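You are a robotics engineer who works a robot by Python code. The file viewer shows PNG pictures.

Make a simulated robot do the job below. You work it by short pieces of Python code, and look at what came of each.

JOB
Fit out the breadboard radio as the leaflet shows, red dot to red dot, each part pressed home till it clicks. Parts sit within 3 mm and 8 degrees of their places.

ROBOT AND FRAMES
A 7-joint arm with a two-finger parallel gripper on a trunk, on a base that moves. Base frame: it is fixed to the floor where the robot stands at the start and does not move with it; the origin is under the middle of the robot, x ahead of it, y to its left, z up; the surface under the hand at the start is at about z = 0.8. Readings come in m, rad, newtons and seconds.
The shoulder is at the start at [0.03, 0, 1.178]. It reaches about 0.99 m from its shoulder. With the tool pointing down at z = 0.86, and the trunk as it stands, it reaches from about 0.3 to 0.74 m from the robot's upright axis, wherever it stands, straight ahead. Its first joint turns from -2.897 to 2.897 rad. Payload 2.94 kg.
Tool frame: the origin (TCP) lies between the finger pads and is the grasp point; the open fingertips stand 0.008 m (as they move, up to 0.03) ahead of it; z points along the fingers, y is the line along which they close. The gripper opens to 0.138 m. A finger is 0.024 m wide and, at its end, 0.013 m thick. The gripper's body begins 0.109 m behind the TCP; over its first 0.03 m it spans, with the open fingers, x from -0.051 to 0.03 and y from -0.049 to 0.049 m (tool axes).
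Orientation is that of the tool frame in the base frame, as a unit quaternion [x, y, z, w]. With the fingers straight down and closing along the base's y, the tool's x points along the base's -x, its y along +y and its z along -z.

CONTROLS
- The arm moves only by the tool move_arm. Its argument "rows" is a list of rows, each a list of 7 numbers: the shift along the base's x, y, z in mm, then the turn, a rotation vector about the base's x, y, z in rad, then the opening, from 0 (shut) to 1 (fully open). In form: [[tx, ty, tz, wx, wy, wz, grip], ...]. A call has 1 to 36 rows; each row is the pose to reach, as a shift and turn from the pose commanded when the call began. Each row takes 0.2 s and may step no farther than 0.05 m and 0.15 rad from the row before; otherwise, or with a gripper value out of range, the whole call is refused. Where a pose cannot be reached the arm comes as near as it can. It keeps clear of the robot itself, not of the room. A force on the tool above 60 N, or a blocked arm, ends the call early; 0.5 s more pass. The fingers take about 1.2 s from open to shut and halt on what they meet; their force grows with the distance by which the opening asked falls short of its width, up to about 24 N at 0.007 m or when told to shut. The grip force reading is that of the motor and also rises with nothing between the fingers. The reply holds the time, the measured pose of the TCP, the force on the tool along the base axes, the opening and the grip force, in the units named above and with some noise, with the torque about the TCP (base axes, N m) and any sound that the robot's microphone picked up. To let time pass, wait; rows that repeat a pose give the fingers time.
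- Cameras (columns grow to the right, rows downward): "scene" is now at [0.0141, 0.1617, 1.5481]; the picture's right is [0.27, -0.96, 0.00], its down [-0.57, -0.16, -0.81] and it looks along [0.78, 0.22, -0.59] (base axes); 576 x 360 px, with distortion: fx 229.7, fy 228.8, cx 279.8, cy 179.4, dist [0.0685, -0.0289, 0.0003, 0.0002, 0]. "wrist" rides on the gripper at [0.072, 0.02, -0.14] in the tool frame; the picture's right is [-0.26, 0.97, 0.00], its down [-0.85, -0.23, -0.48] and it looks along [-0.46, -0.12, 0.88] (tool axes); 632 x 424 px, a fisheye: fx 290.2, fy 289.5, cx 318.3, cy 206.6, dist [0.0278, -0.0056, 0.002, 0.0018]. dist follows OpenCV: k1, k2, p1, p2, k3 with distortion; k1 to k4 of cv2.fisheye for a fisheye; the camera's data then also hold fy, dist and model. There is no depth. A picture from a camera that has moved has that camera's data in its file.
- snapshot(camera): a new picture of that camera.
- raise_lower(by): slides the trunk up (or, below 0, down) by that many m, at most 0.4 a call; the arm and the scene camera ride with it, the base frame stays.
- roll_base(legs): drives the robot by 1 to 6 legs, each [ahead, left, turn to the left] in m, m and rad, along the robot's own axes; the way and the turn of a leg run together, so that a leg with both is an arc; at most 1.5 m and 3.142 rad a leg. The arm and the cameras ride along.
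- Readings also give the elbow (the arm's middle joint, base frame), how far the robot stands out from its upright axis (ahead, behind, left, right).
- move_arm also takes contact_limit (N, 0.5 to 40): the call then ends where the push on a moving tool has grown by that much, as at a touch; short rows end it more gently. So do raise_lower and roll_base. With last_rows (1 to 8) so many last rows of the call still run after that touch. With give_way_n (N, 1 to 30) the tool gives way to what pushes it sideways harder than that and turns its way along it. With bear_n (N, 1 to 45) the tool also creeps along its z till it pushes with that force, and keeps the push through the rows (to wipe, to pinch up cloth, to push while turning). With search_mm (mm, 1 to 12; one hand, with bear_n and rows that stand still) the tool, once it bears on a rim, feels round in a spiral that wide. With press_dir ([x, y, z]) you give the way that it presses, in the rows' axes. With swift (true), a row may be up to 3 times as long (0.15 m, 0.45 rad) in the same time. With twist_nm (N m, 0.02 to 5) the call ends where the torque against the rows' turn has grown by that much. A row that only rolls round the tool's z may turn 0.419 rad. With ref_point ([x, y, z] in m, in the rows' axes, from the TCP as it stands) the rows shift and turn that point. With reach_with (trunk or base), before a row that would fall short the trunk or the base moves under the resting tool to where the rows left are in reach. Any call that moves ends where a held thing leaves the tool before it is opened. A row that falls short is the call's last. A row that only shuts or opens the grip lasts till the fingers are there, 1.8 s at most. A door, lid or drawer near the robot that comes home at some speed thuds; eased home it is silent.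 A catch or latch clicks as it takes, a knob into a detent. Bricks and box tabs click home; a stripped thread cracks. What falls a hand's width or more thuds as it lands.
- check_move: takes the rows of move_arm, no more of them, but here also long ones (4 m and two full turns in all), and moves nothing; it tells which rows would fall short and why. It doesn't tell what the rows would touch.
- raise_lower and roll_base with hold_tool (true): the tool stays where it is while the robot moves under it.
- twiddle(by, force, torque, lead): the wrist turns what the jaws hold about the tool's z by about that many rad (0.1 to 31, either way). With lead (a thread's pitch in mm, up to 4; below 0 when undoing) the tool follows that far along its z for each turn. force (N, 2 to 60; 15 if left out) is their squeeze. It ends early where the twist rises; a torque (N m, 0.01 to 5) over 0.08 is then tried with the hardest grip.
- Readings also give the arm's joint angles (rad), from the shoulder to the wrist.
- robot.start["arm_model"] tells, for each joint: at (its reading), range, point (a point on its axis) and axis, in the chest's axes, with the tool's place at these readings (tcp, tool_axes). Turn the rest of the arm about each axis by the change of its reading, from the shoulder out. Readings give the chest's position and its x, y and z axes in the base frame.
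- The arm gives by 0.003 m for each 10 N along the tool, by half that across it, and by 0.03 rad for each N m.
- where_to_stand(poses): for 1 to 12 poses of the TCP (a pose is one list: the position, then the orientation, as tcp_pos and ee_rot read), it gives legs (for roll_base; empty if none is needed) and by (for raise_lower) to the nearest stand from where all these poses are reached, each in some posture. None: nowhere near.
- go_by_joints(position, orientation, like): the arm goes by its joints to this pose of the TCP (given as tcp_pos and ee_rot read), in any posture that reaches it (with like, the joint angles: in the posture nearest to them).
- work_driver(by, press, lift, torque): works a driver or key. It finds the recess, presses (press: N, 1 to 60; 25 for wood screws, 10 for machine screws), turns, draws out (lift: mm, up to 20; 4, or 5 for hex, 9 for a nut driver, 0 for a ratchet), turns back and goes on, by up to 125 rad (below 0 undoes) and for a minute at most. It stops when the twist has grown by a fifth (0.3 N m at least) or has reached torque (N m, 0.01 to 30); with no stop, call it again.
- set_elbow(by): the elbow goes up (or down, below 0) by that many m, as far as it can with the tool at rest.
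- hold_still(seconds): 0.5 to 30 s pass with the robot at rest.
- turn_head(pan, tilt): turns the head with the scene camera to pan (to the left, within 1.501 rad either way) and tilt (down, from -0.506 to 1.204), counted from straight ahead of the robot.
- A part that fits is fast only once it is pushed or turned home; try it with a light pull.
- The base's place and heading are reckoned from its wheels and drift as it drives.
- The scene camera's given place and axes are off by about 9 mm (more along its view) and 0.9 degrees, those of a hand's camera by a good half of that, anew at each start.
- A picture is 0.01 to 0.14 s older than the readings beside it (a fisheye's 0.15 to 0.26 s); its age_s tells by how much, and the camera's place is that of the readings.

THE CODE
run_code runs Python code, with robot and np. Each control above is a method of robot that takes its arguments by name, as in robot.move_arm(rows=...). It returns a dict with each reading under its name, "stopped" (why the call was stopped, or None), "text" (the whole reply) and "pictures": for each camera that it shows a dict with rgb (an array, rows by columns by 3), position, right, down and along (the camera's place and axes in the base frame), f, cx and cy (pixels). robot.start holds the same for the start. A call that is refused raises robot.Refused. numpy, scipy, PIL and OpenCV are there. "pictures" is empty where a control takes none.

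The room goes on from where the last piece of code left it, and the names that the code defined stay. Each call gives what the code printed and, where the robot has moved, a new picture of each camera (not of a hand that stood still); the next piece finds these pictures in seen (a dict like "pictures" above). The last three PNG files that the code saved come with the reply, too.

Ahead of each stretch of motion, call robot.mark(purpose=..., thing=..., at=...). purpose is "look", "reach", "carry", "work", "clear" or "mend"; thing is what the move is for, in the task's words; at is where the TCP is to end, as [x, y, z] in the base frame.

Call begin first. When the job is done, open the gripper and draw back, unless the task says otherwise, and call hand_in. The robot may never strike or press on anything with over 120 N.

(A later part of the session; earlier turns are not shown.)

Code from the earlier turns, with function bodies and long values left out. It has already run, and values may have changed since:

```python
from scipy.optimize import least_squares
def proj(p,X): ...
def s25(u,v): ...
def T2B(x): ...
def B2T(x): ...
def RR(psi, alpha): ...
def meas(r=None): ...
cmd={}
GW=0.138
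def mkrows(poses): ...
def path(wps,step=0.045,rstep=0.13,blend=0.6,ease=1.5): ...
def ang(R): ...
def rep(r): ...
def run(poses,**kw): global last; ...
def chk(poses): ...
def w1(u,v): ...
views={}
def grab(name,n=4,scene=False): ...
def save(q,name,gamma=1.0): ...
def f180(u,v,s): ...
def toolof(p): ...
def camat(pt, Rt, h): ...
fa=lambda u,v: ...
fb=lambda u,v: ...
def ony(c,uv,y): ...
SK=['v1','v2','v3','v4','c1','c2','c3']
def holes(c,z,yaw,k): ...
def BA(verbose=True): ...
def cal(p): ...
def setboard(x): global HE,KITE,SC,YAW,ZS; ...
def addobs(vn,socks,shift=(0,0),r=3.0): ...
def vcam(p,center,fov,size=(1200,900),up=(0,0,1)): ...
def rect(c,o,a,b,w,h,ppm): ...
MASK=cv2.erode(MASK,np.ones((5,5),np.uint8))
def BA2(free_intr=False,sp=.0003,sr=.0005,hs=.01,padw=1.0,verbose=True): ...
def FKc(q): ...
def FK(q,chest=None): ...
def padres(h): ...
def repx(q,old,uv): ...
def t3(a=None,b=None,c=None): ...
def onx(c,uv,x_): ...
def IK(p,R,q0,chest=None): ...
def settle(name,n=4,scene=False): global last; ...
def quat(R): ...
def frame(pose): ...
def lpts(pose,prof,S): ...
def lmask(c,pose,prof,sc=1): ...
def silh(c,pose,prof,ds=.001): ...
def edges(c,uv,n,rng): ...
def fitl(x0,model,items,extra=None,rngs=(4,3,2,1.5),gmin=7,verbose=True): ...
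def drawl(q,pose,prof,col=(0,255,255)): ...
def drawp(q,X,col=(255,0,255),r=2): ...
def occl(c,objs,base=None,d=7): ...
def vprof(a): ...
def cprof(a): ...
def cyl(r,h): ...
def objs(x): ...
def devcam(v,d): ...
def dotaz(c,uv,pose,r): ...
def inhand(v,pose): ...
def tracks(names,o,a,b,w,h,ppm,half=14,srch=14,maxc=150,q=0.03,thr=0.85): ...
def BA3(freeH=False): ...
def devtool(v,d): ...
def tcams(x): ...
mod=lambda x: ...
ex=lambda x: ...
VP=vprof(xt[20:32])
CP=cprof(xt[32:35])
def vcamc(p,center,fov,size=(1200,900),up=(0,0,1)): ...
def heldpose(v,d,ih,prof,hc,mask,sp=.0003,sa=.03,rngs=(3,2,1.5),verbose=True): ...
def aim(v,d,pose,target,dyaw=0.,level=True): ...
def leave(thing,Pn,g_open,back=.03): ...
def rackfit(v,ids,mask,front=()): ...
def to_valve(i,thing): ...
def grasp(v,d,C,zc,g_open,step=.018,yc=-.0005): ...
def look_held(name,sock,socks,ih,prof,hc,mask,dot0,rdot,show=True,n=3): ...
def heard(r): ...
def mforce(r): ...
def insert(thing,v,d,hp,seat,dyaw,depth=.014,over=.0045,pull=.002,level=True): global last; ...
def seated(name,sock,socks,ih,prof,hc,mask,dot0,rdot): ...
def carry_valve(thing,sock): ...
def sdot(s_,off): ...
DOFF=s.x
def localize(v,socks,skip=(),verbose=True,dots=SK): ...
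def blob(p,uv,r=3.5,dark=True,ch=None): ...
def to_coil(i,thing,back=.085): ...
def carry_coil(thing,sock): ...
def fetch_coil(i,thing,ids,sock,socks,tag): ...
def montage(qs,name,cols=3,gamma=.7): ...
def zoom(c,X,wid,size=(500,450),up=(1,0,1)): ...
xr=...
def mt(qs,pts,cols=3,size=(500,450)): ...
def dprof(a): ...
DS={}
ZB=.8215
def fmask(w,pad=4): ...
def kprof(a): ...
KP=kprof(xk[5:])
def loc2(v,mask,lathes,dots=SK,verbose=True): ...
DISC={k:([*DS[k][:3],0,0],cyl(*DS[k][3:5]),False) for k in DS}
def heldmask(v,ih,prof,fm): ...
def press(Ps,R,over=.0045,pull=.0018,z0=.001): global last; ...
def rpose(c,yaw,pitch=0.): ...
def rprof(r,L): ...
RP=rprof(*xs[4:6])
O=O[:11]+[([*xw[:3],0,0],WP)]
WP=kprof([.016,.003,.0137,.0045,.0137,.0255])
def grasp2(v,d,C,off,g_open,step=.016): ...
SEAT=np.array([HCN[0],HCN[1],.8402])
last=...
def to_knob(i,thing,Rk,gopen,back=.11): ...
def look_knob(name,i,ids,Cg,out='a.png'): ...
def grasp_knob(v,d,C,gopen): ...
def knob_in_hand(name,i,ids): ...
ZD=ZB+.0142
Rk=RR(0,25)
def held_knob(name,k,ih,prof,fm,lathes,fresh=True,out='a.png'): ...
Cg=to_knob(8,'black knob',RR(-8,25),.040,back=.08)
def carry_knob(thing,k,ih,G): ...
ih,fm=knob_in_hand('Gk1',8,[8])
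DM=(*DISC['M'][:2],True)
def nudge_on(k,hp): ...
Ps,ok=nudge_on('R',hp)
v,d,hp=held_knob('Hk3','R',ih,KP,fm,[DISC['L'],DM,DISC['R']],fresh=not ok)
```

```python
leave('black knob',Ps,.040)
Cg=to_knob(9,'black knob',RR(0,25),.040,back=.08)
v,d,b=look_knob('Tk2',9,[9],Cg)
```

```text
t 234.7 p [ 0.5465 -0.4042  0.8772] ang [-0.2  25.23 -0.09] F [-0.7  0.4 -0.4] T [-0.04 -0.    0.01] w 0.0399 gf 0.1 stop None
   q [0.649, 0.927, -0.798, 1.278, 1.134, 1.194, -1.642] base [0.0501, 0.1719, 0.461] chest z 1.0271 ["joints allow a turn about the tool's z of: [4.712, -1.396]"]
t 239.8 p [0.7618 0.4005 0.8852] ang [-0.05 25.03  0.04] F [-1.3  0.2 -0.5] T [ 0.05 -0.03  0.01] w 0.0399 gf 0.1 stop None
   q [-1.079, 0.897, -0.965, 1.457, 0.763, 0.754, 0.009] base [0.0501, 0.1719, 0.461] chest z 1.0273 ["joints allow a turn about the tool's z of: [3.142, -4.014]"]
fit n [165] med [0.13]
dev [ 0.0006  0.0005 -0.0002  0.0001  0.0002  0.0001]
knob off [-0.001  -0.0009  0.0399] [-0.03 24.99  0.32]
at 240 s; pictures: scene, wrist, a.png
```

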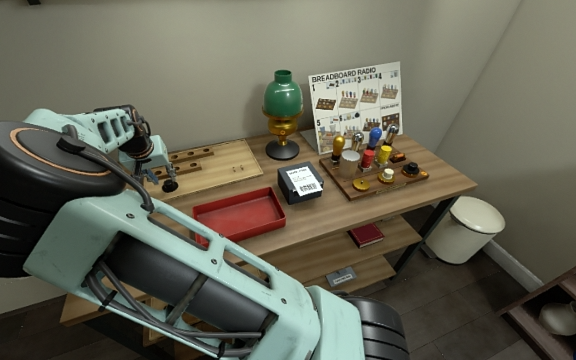

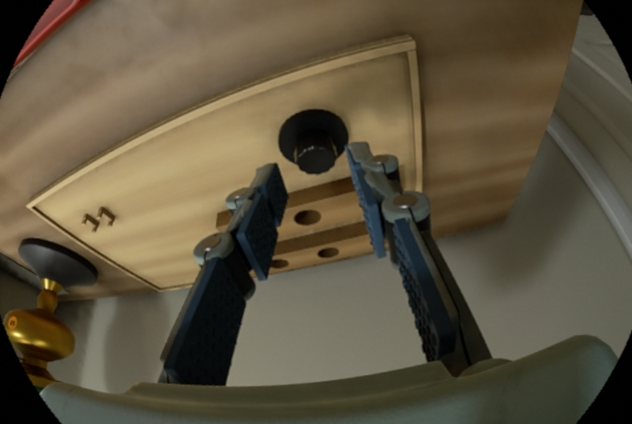

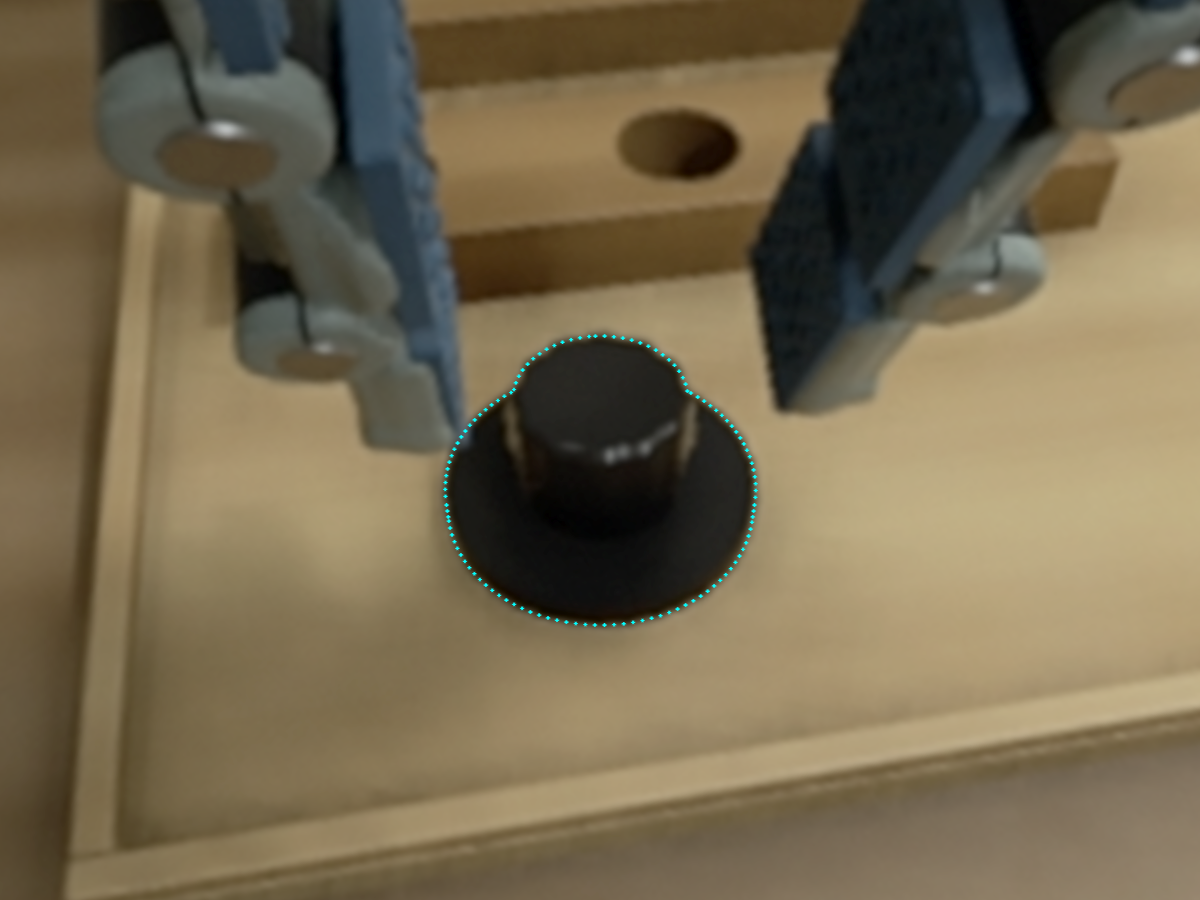

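```python
grasp_knob(v,d,Cg,.040)
ih,fm=knob_in_hand('Gk2',9,[9])
assert .025<last['gripper_width']<.032
carry_knob('black knob','L',ih,views['Gk2'])
DR=(*DISC['R'][:2],True)
v,d,hp=held_knob('Hk4','L',ih,KP,fm,[DISC['L'],DM,DR]); print(mforce(last))
```

```text
t 241.6 p [0.7807 0.3989 0.8469] ang [-0.05 25.03  0.04] F [ 0.5  1.  -0.3] T [ 0.01 -0.02  0.02] w 0.0399 gf 0.1 stop None
   q [-1.009, 0.967, -0.906, 1.408, 0.794, 0.712, -0.005] base [0.0501, 0.1719, 0.461] chest z 1.0272 ["joints allow a turn about the tool's z of: [3.142, -4.014]"]
t 242.3 p [0.7805 0.3988 0.8471] ang [ 0.08 25.05  0.13] F [1.4 0.4 0.6] T [ 0.    0.   -0.01] w 0.0276 gf 23.8 stop None
   q [-1.009, 0.965, -0.906, 1.408, 0.794, 0.712, -0.007] base [0.0501, 0.1719, 0.461] chest z 1.0272 ['mean force: [0.12, 0.17, 0.38]', "joints allow a turn about the tool's z of: [3.142, -4.014]"]
t 242.8 p [0.7805 0.3988 0.8471] ang [ 0.08 25.05  0.13] F [ 0.3 -0.   0.6] T [0.02 0.04 0.02] w 0.0276 gf 23.7 stop None
   q [-1.009, 0.965, -0.906, 1.408, 0.794, 0.712, -0.007] base [0.0501, 0.1719, 0.461] chest z 1.0272 ['mean force: [0.17, 0.05, 0.57]']
fit n [105] med [0.14]
dev [ 0.0007  0.0004 -0.001   0.0001  0.0002  0.    ]
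ih [ 0.0092 -0.0007  0.0403]
fit n [105] med [0.13]
held [ 0.7895  0.4008  0.8056 -0.0052  0.0007] vs grip [ 0.     -0.0001  0.0001 -0.0052  0.0007]
gap to can 0.022570521322084924 [-0.0015  0.0021  0.0013]
t 247.3 p [ 0.5471 -0.2037  0.8931] ang [ 0.08 25.05  0.13] F [ 0.1  0.  -0.8] T [-0.03  0.01 -0.01] w 0.0276 gf 24.1 stop None
   q [0.126, 0.522, -0.93, 1.967, 1.087, 0.885, -1.677] base [0.0501, 0.1719, 0.461] chest z 1.0272 ["joints allow a turn about the tool's z of: [4.712, -1.396]"]
fit n [103, 104, 81] med [0.14, 0.13, 0.12]
loc2 dots 1 dev [ 0.002  -0.0002 -0.0003  0.0009 -0.0009 -0.0006] sd [0.0002 0.0001 0.0003]
fit n [79] med [0.25]
held [ 0.5568 -0.2048  0.8527 -0.0061  0.0024] vs grip [ 0.     -0.0001  0.     -0.0041  0.0026]
err [-0.0004  0.0022  0.017 ]
[-0.1953 -0.1495 -0.16  ]
at 248 s; pictures: scene, wrist, b.png, a.png
```

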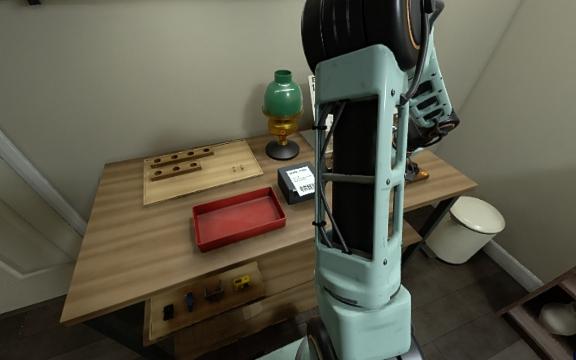

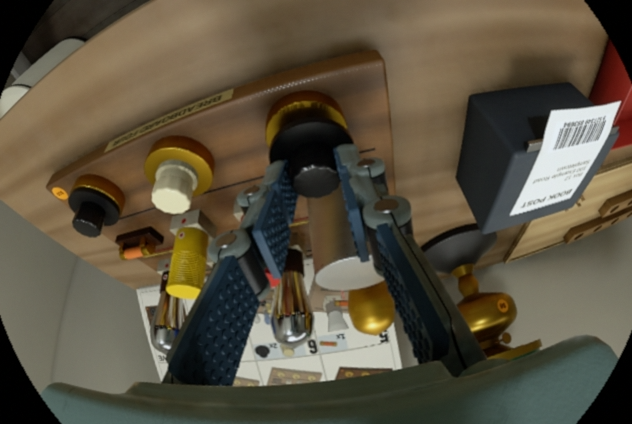

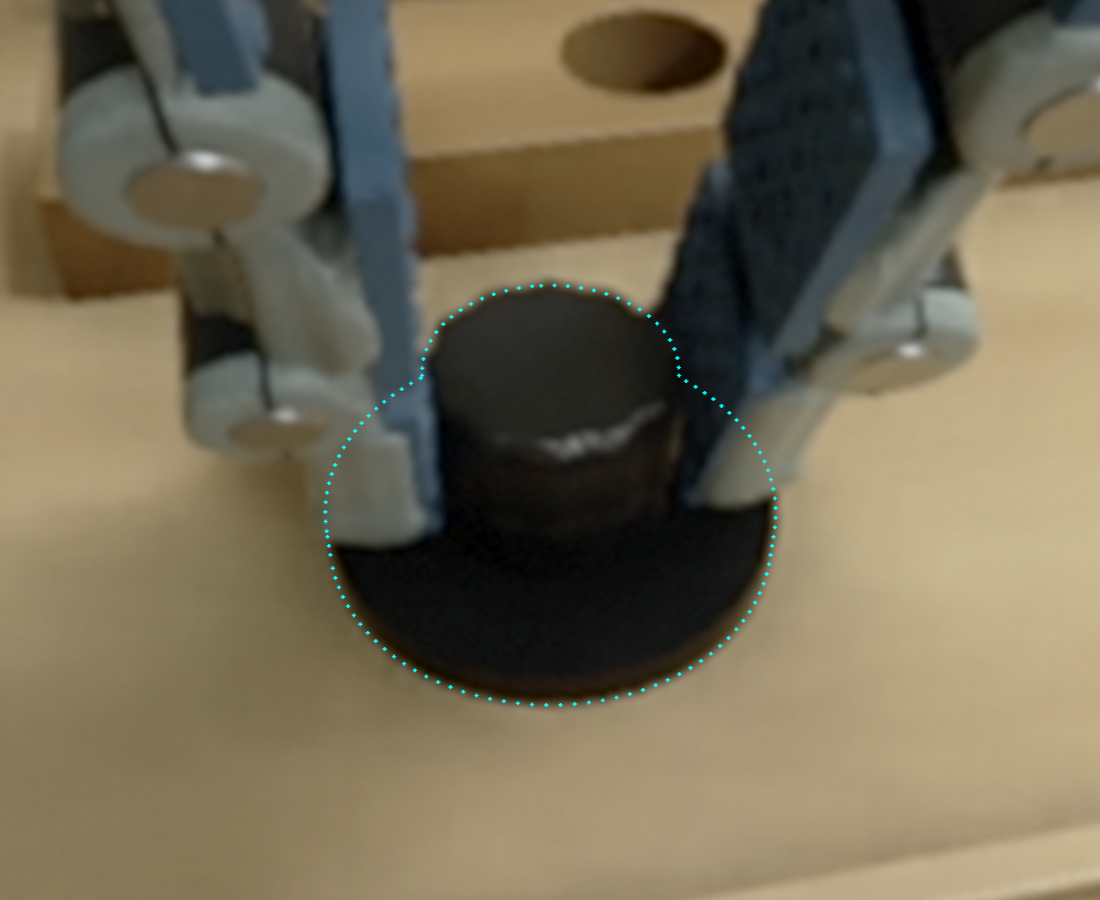

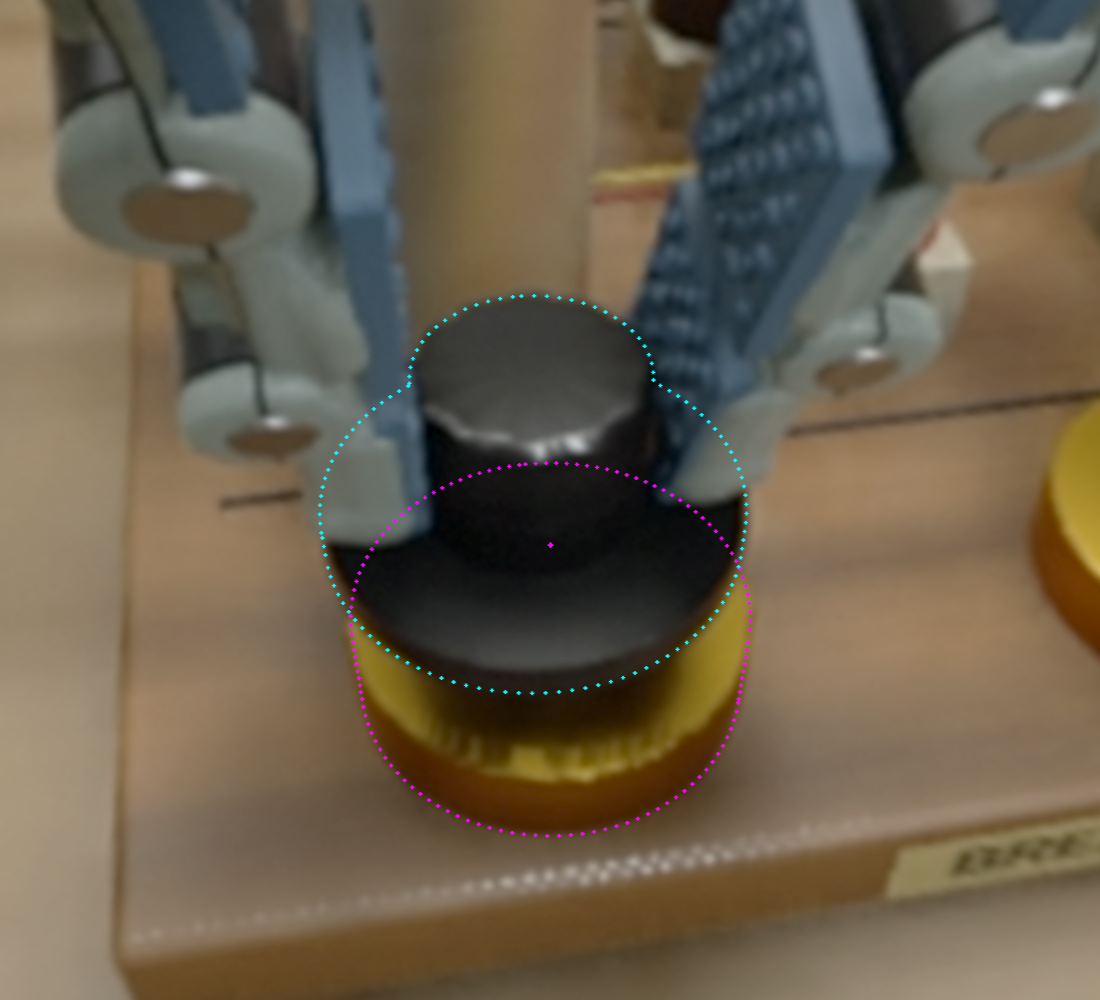

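```python
R=cmd['R']; P=cmd['p']-(hp[:3]-[*DS['L'][:2],ZD+.0132])
robot.mark(purpose='work',thing='black knob',at=T2B(P-[0,0,.0132]).tolist())
run([((P+cmd['p'])/2,R,0),(P,R,0)])
v,d,hp=held_knob('Hk5','L',ih,KP,fm,[DISC['L'],DM,DR])
Ps=cmd['p']-(hp[:3]-[*DS['L'][:2],ZD]); h=hp[2]-ZD
run([(Ps+[0,0,z],R,0) for z in (h-.0005,.0105,.008,.0055,.003)],contact_limit=4)
ok=False
if not last['stopped'] and mforce(last)[2]<3: ok=press(Ps,R)
print(ok)
v,d,hp=held_knob('Hk6','L',ih,KP,fm,[DISC['L'],DM,DR],fresh=not ok); print(mforce(last))
```

```text
t 248.4 p [ 0.5465 -0.2069  0.8897] ang [ 0.08 25.05  0.13] F [ 0.2 -0.2 -0.2] T [ 0.    0.   -0.02] w 0.0276 gf 23.7 stop None
   q [0.138, 0.532, -0.922, 1.963, 1.098, 0.887, -1.686] base [0.0501, 0.1719, 0.461] chest z 1.0272 ["joints allow a turn about the tool's z of: [4.712, -1.396]"]
fit n [95, 105, 82] med [0.16, 0.13, 0.12]
loc2 dots 1 dev [ 0.002   0.     -0.0003 -0.0001 -0.0005 -0.0015] sd [0.0002 0.0001 0.0003]
fit n [82] med [0.25]
held [ 0.5572 -0.2071  0.8486 -0.008   0.0035] vs grip [ 0.     -0.0001  0.     -0.0057  0.0034]
err [-0.0001 -0.0001  0.0129]
t 250.4 p [ 0.5465 -0.2064  0.8792] ang [ 0.08 25.05  0.13] F [-0.3  0.6 -0.1] T [-0.   -0.01  0.01] w 0.0276 gf 24.0 stop None
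   q [0.155, 0.548, -0.901, 1.97, 1.124, 0.873, -1.712] base [0.0501, 0.1719, 0.461] chest z 1.0272 ["joints allow a turn about the tool's z of: [4.712, -1.396]"]
t 251.4 p [ 0.5465 -0.2063  0.8774] ang [-0.1  25.33  0.35] F [-0.5  2.1 12.8] T [ 0.1  -0.04 -0.01] w 0.0276 gf 23.8 stop None
   q [0.166, 0.555, -0.89, 1.972, 1.14, 0.871, -1.728] base [0.0501, 0.1719, 0.461] chest z 1.0279 ["joints allow a turn about the tool's z of: [4.712, -1.396]", 'heard: snap']
t 252.0 p [ 0.5465 -0.2064  0.8775] ang [-0.01 25.08  0.26] F [ 1.9  2.7 -2.7] T [ 0.08 -0.09 -0.04] w 0.0276 gf 23.2 stop None
   q [0.162, 0.552, -0.892, 1.972, 1.129, 0.871, -1.719] base [0.0502, 0.1719, 0.461] chest z 1.0278 ["joints allow a turn about the tool's z of: [4.712, -1.396]"]
t 252.5 p [ 0.5465 -0.2064  0.8775] ang [-0.01 25.08  0.26] F [ 1.1  2.6 -1.7] T [ 0.09 -0.07 -0.02] w 0.0276 gf 23.6 stop None
   q [0.162, 0.552, -0.892, 1.972, 1.129, 0.871, -1.719] base [0.0501, 0.1719, 0.461] chest z 1.028 ['mean force: [-0.05, 2.13, -2.46]']
True
fit n [68, 103, 82] med [0.12, 0.13, 0.13]
loc2 dots 2 dev [ 0.0037 -0.0005  0.0004 -0.0003 -0.0016 -0.0011] sd [0.0002 0.0001 0.0002]
fit n [104] med [0.25]
held [ 0.5578 -0.2071  0.8356 -0.0092  0.0007] vs grip [ 0.0001 -0.0001  0.     -0.0069  0.0029]
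err [ 0.0005 -0.0001 -0.0001]
[ 0.8888  1.9363 -2.46  ]
at 253 s; pictures: scene, wrist, a.png
```

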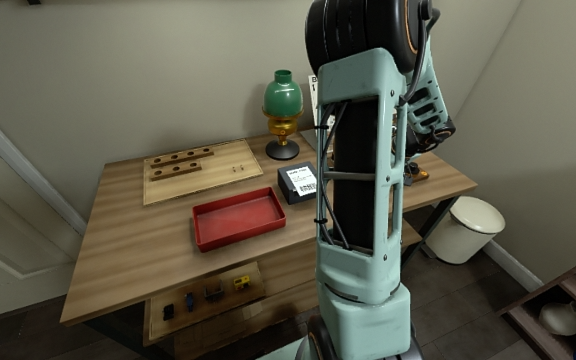

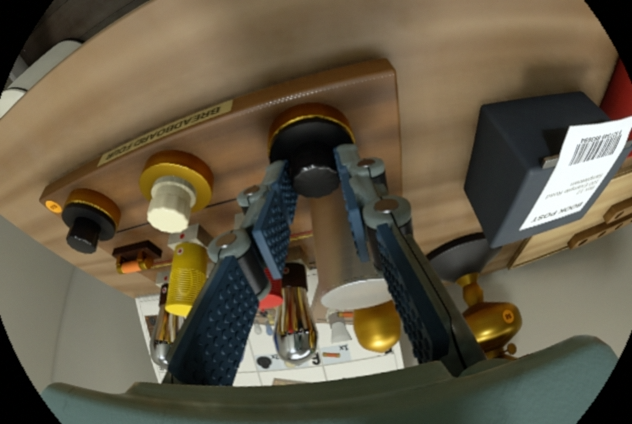

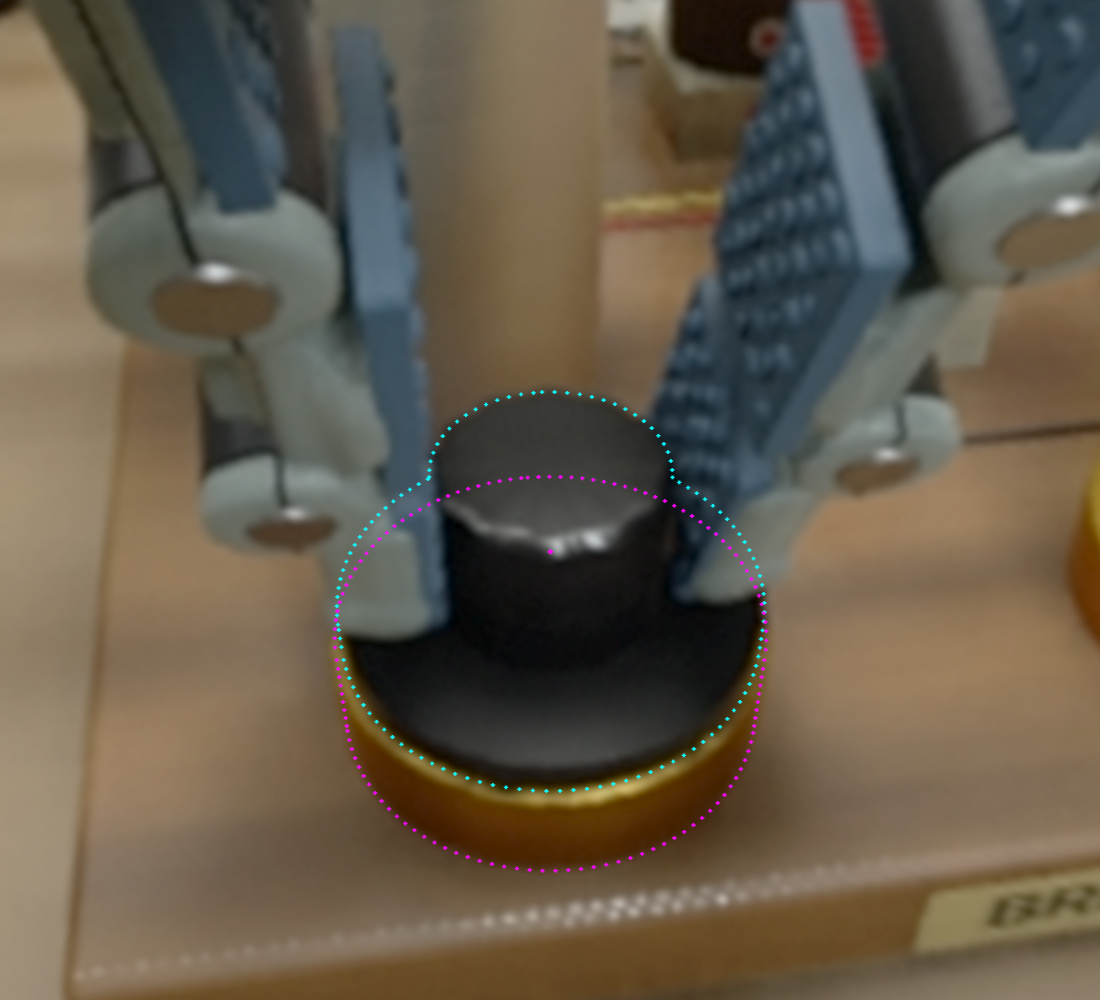

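```python
End=np.array([.50,-.28,1.03])
robot.mark(purpose='clear',thing='breadboard radio',at=T2B(End).tolist())
run([(Ps,R,.042/GW)]*2)
run(path([(Ps-R[:,2]*.07,R,.06/GW),(End,RR(0,15),1.0)],blend=1.2))
v=settle('End',5,scene=True); rep(last)
d=loc2(v,MASK,[(*DISC[k][:2],True) for k in DISC]); c=devcam(v,d)
FIN=[([*SC[k],ZS+.0003,0,0],VP) for k in SK[:4]]+[([*SC[k],ZS+.0003,0,0],CP) for k in ('c2','c3')]+[([*xr[:2],ZB,0,0],O[7][1]),(rpose(SEAT+[0,0,.0005],YAW),RP)]+[([*DS[k][:2],ZD,0,0],p) for k,p in (('L',KP),('M',WP),('R',KP))]
q=vcamc(c,[.63,-.305,.865],62,(1500,1050)); save(q,'a.png',.8)
for o in FIN: drawl(q,*o)
save(q,'b.png',.8)
```

```text
t 253.0 p [ 0.5455 -0.2064  0.8769] ang [-0.01 25.08  0.26] F [0.5 0.1 0.1] T [-0.01  0.02 -0.01] w 0.0415 gf 0.1 stop None
   q [0.168, 0.553, -0.892, 1.969, 1.129, 0.874, -1.719] base [0.0501, 0.1718, 0.461] chest z 1.0281 ["joints allow a turn about the tool's z of: [4.712, -1.396]"]
t 254.7 p [ 0.5004 -0.2796  1.0292] ang [ 0.03 14.91  0.21] F [ 0.3  0.9 -0.1] T [-0.01  0.03 -0.03] w 0.1376 gf 0.1 stop None
   q [0.218, 0.545, -1.101, 1.517, 0.75, 1.332, -1.403] base [0.0501, 0.1719, 0.461] chest z 1.0276 ["joints allow a turn about the tool's z of: [4.712, -1.745]"]
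t 255.2 p [ 0.5006 -0.2796  1.0287] ang [ 0.01 15.    0.08] F [ 0.3 -0.5 -0.3] T [ 0.01  0.02 -0.02] w 0.1376 gf 0.0 stop None
   q [0.216, 0.543, -1.101, 1.52, 0.752, 1.328, -1.403] base [0.0501, 0.1719, 0.461] chest z 1.0276 ['mean force: [-0.04, -0.12, 0.08]']
fit n [107, 110, 94] med [0.2, 0.18, 0.35]
loc2 dots 0 dev [ 0.0008 -0.0004 -0.0082  0.0023  0.0003 -0.0035] sd [0.0004 0.0004 0.0004]
at 255 s; pictures: scene, wrist, a.png, b.png
```

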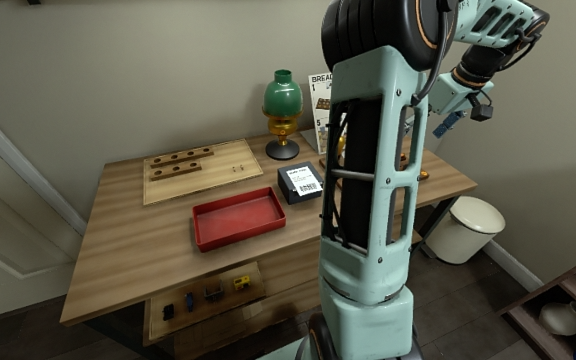

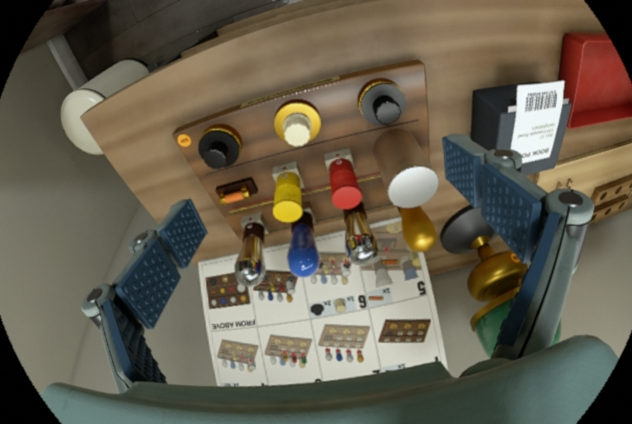

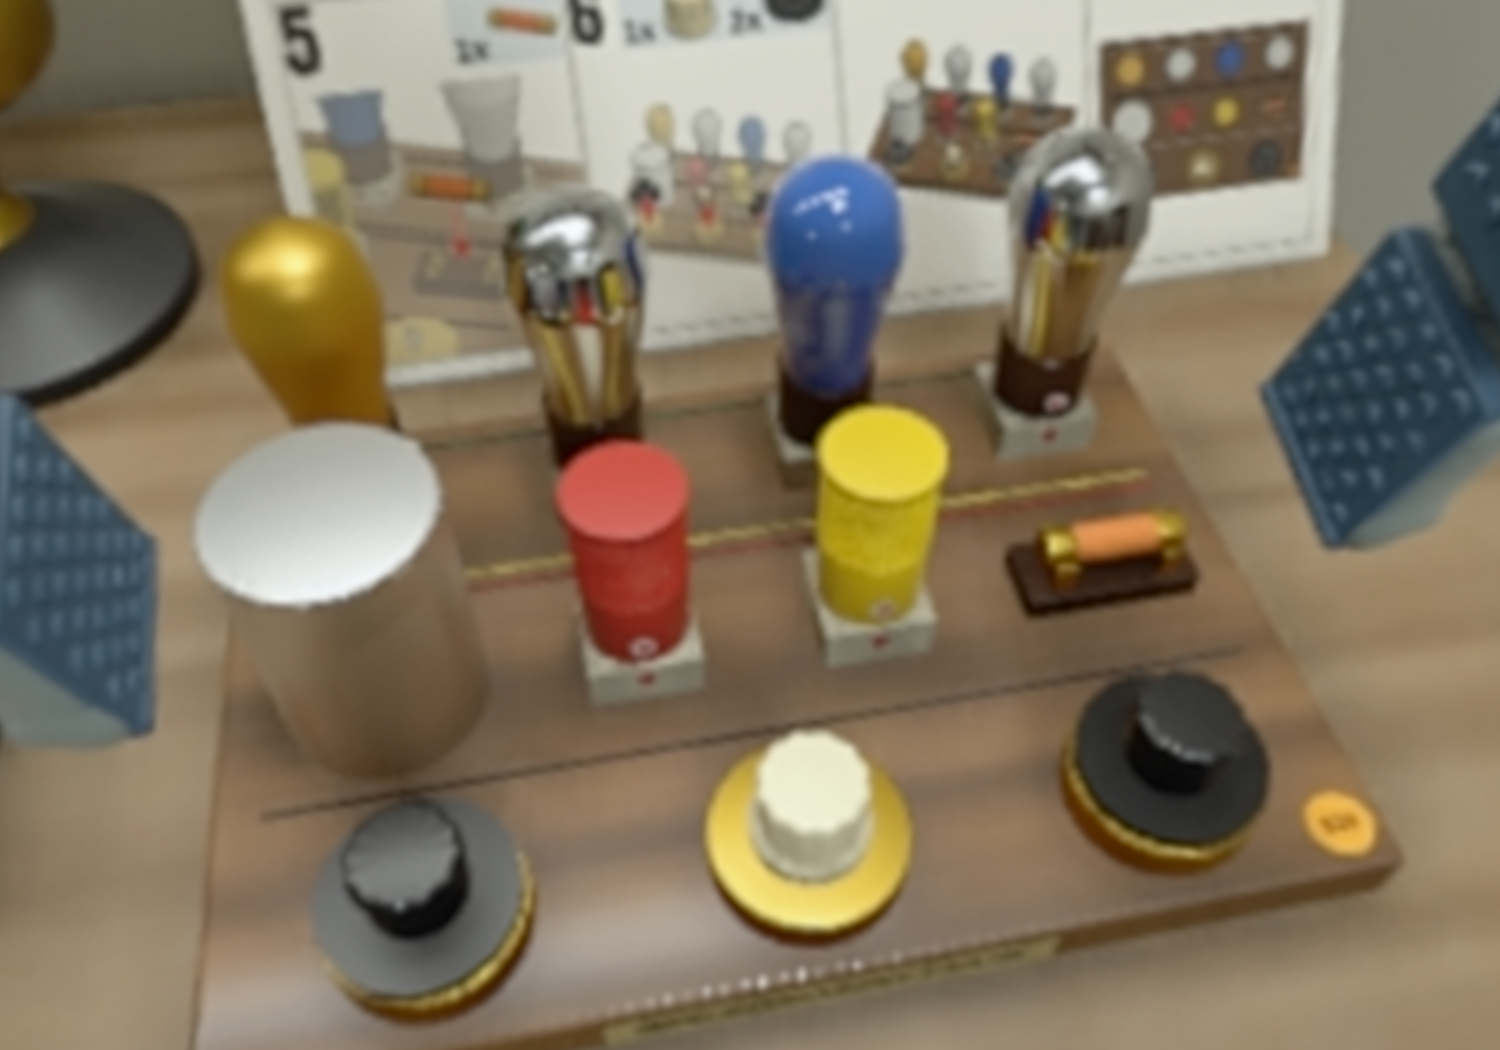

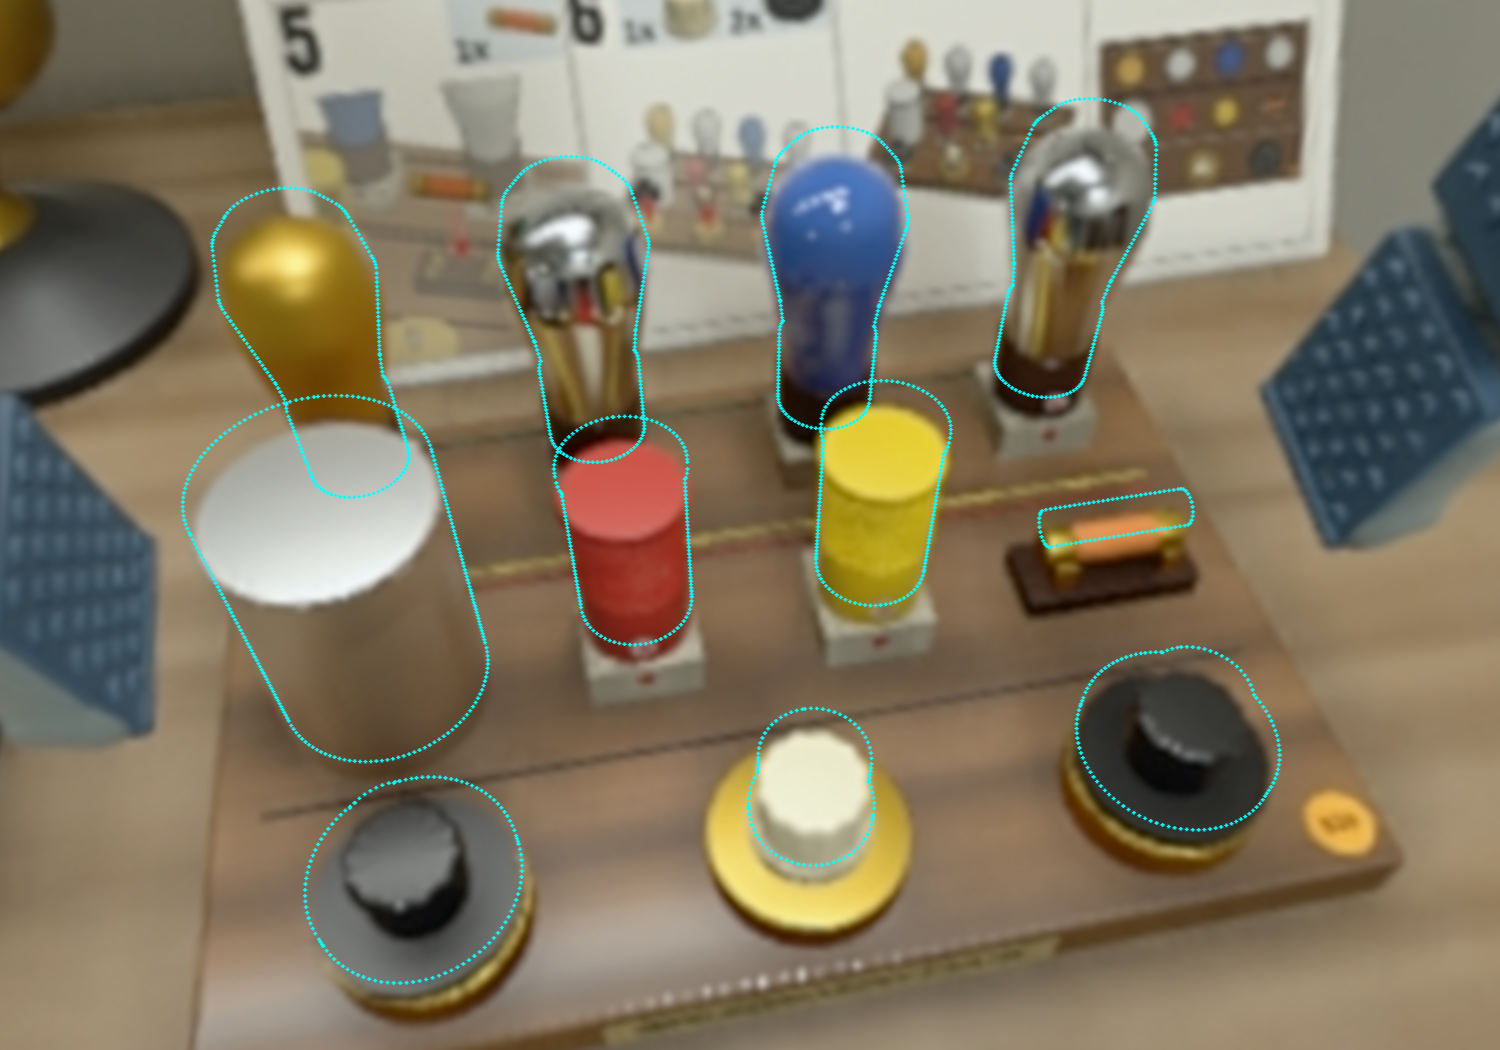

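```python
d=localize(v,[],dots=['v4','c2','c3']); c=devcam(v,d)
q=vcamc(c,[.63,-.305,.865],62,(1500,1050))
for o in FIN: drawl(q,*o)
save(q,'b.png',.8)
for n_,(i,(p,pr)) in zip(['gold','silver2','blue','silver4','red','yellow','can','resistor','knobL','knobM','knobR'],enumerate(FIN)):
    m=occl(c,FIN[4:7],MASK) if i<4 else MASK
    e_,sd=fitl([0,0],lambda x:[(c,np.array(p,float)+[*x,0,0,0],pr)],[m],None,(3,2,1.5),verbose=False); print(n_,np.round(e_*1000,1),'mm')
```

```text
Traceback (most recent call last):
  File "code79", line 2, in <module>
    d=localize(v,[],dots=['v4','c2','c3']); c=devcam(v,d)
  File "code34", line 29, in localize
    s=least_squares(lambda d:np.r_[((proj(devcam(v,d),P)-U)/W).ravel(),d/np.r_[[.002]*3,[.002]*3]],d,x_scale=1e-3,loss='soft_l1'); d=s.x
  File "code34", line 29, in <lambda>
    s=least_squares(lambda d:np.r_[((proj(devcam(v,d),P)-U)/W).ravel(),d/np.r_[[.002]*3,[.002]*3]],d,x_scale=1e-3,loss='soft_l1'); d=s.x
                                     ~~~~^^^^^^^^^^^^^^^
  File "code2", line 31, in proj
    return np.c_[x*p['f']+p['cx'],y*p['fy']+p['cy']].reshape(*sh,2)
           ~~~~~~~~~~~~~~~~~~~~~~~~~~~~~~~~~~~~~~~~~~~~~~~~~^^^^^^^
ValueError: cannot reshape array of size 0 into shape (2,)
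at 255 s; pictures: none, as the robot has not moved
```

```python
LM=[(sdot('c2',DOFF),(646,679)),(sdot('c3',DOFF),(881,642)),(sdot('v4',DOFF),(1049,436))]
U=np.array([repx(q,c,uv) for _,uv in LM]); P=np.array([p for p,_ in LM])
s=least_squares(lambda d:np.r_[((proj(devcam(v,d),P)-U)/.25).ravel(),d/np.r_[[.0015]*3,[.002]*3]],np.zeros(6),x_scale=1e-3); d=s.x; print(d,s.fun[:6]*.25)
c=devcam(v,d); q=vcamc(c,[.63,-.305,.865],62,(1500,1050))
for o in FIN: drawl(q,*o)
save(q,'b.png',.8)
for n_,(i,(p,pr)) in zip(['gold','silver2','blue','silver4','red','yellow','can','resistor','knobL','knobM','knobR'],enumerate(FIN)):
    m=occl(c,FIN[4:7],MASK) if i<4 else MASK
    e_,sd=fitl([0,0],lambda x:[(c,np.array(p,float)+[*x,0,0,0],pr)],[m],None,(3,2,1.5),verbose=False); print(n_,np.round(e_*1000,1),'mm')
```

```text
[ 0.0018 -0.0005  0.0008 -0.0004 -0.0008 -0.0001] [-0.1375 -0.0499  0.2184  0.1261 -0.0923 -0.0044]
gold [-0.2  0.5] mm
silver2 [1.8 0.4] mm
blue [ 0.5 -0.1] mm
silver4 [ 1.3 -0.6] mm
red [1.1 0.1] mm
yellow [ 1.  -0.2] mm
can [-0.2  0.3] mm
resistor [ 1.5 -0.4] mm
knobL [0.3 0.2] mm
knobM [ 0.  -0.3] mm
knobR [ 0.7 -0.9] mm
at 255 s; pictures: b.png
```

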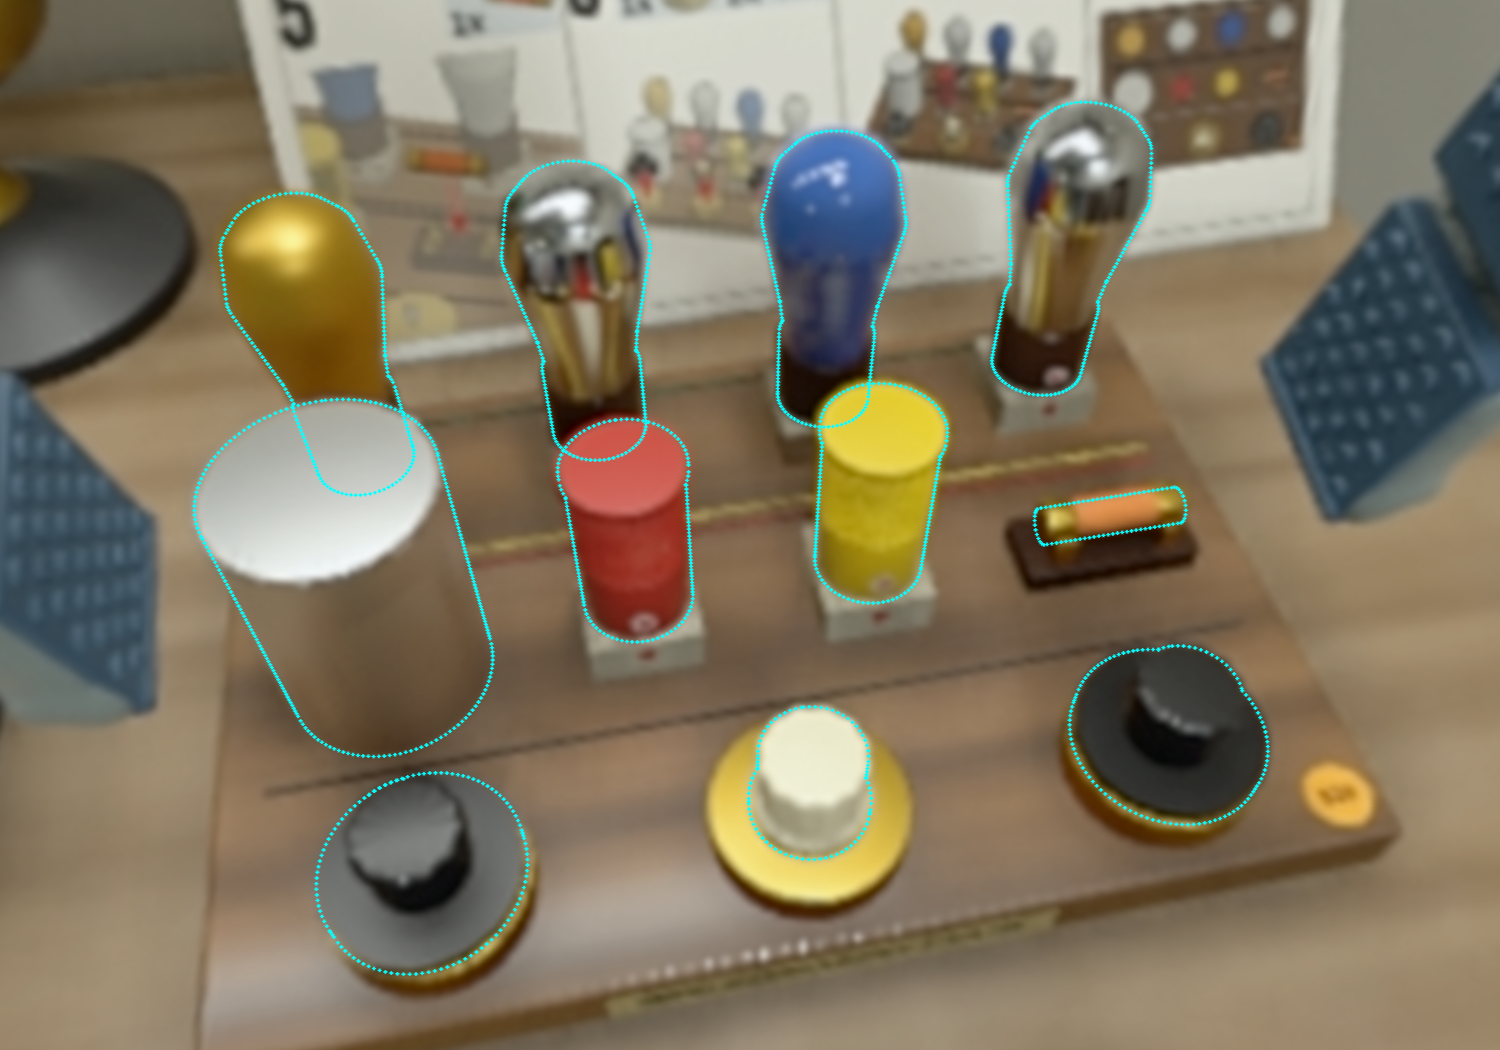

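Request:
hand_in()

```text
Handed in.
```

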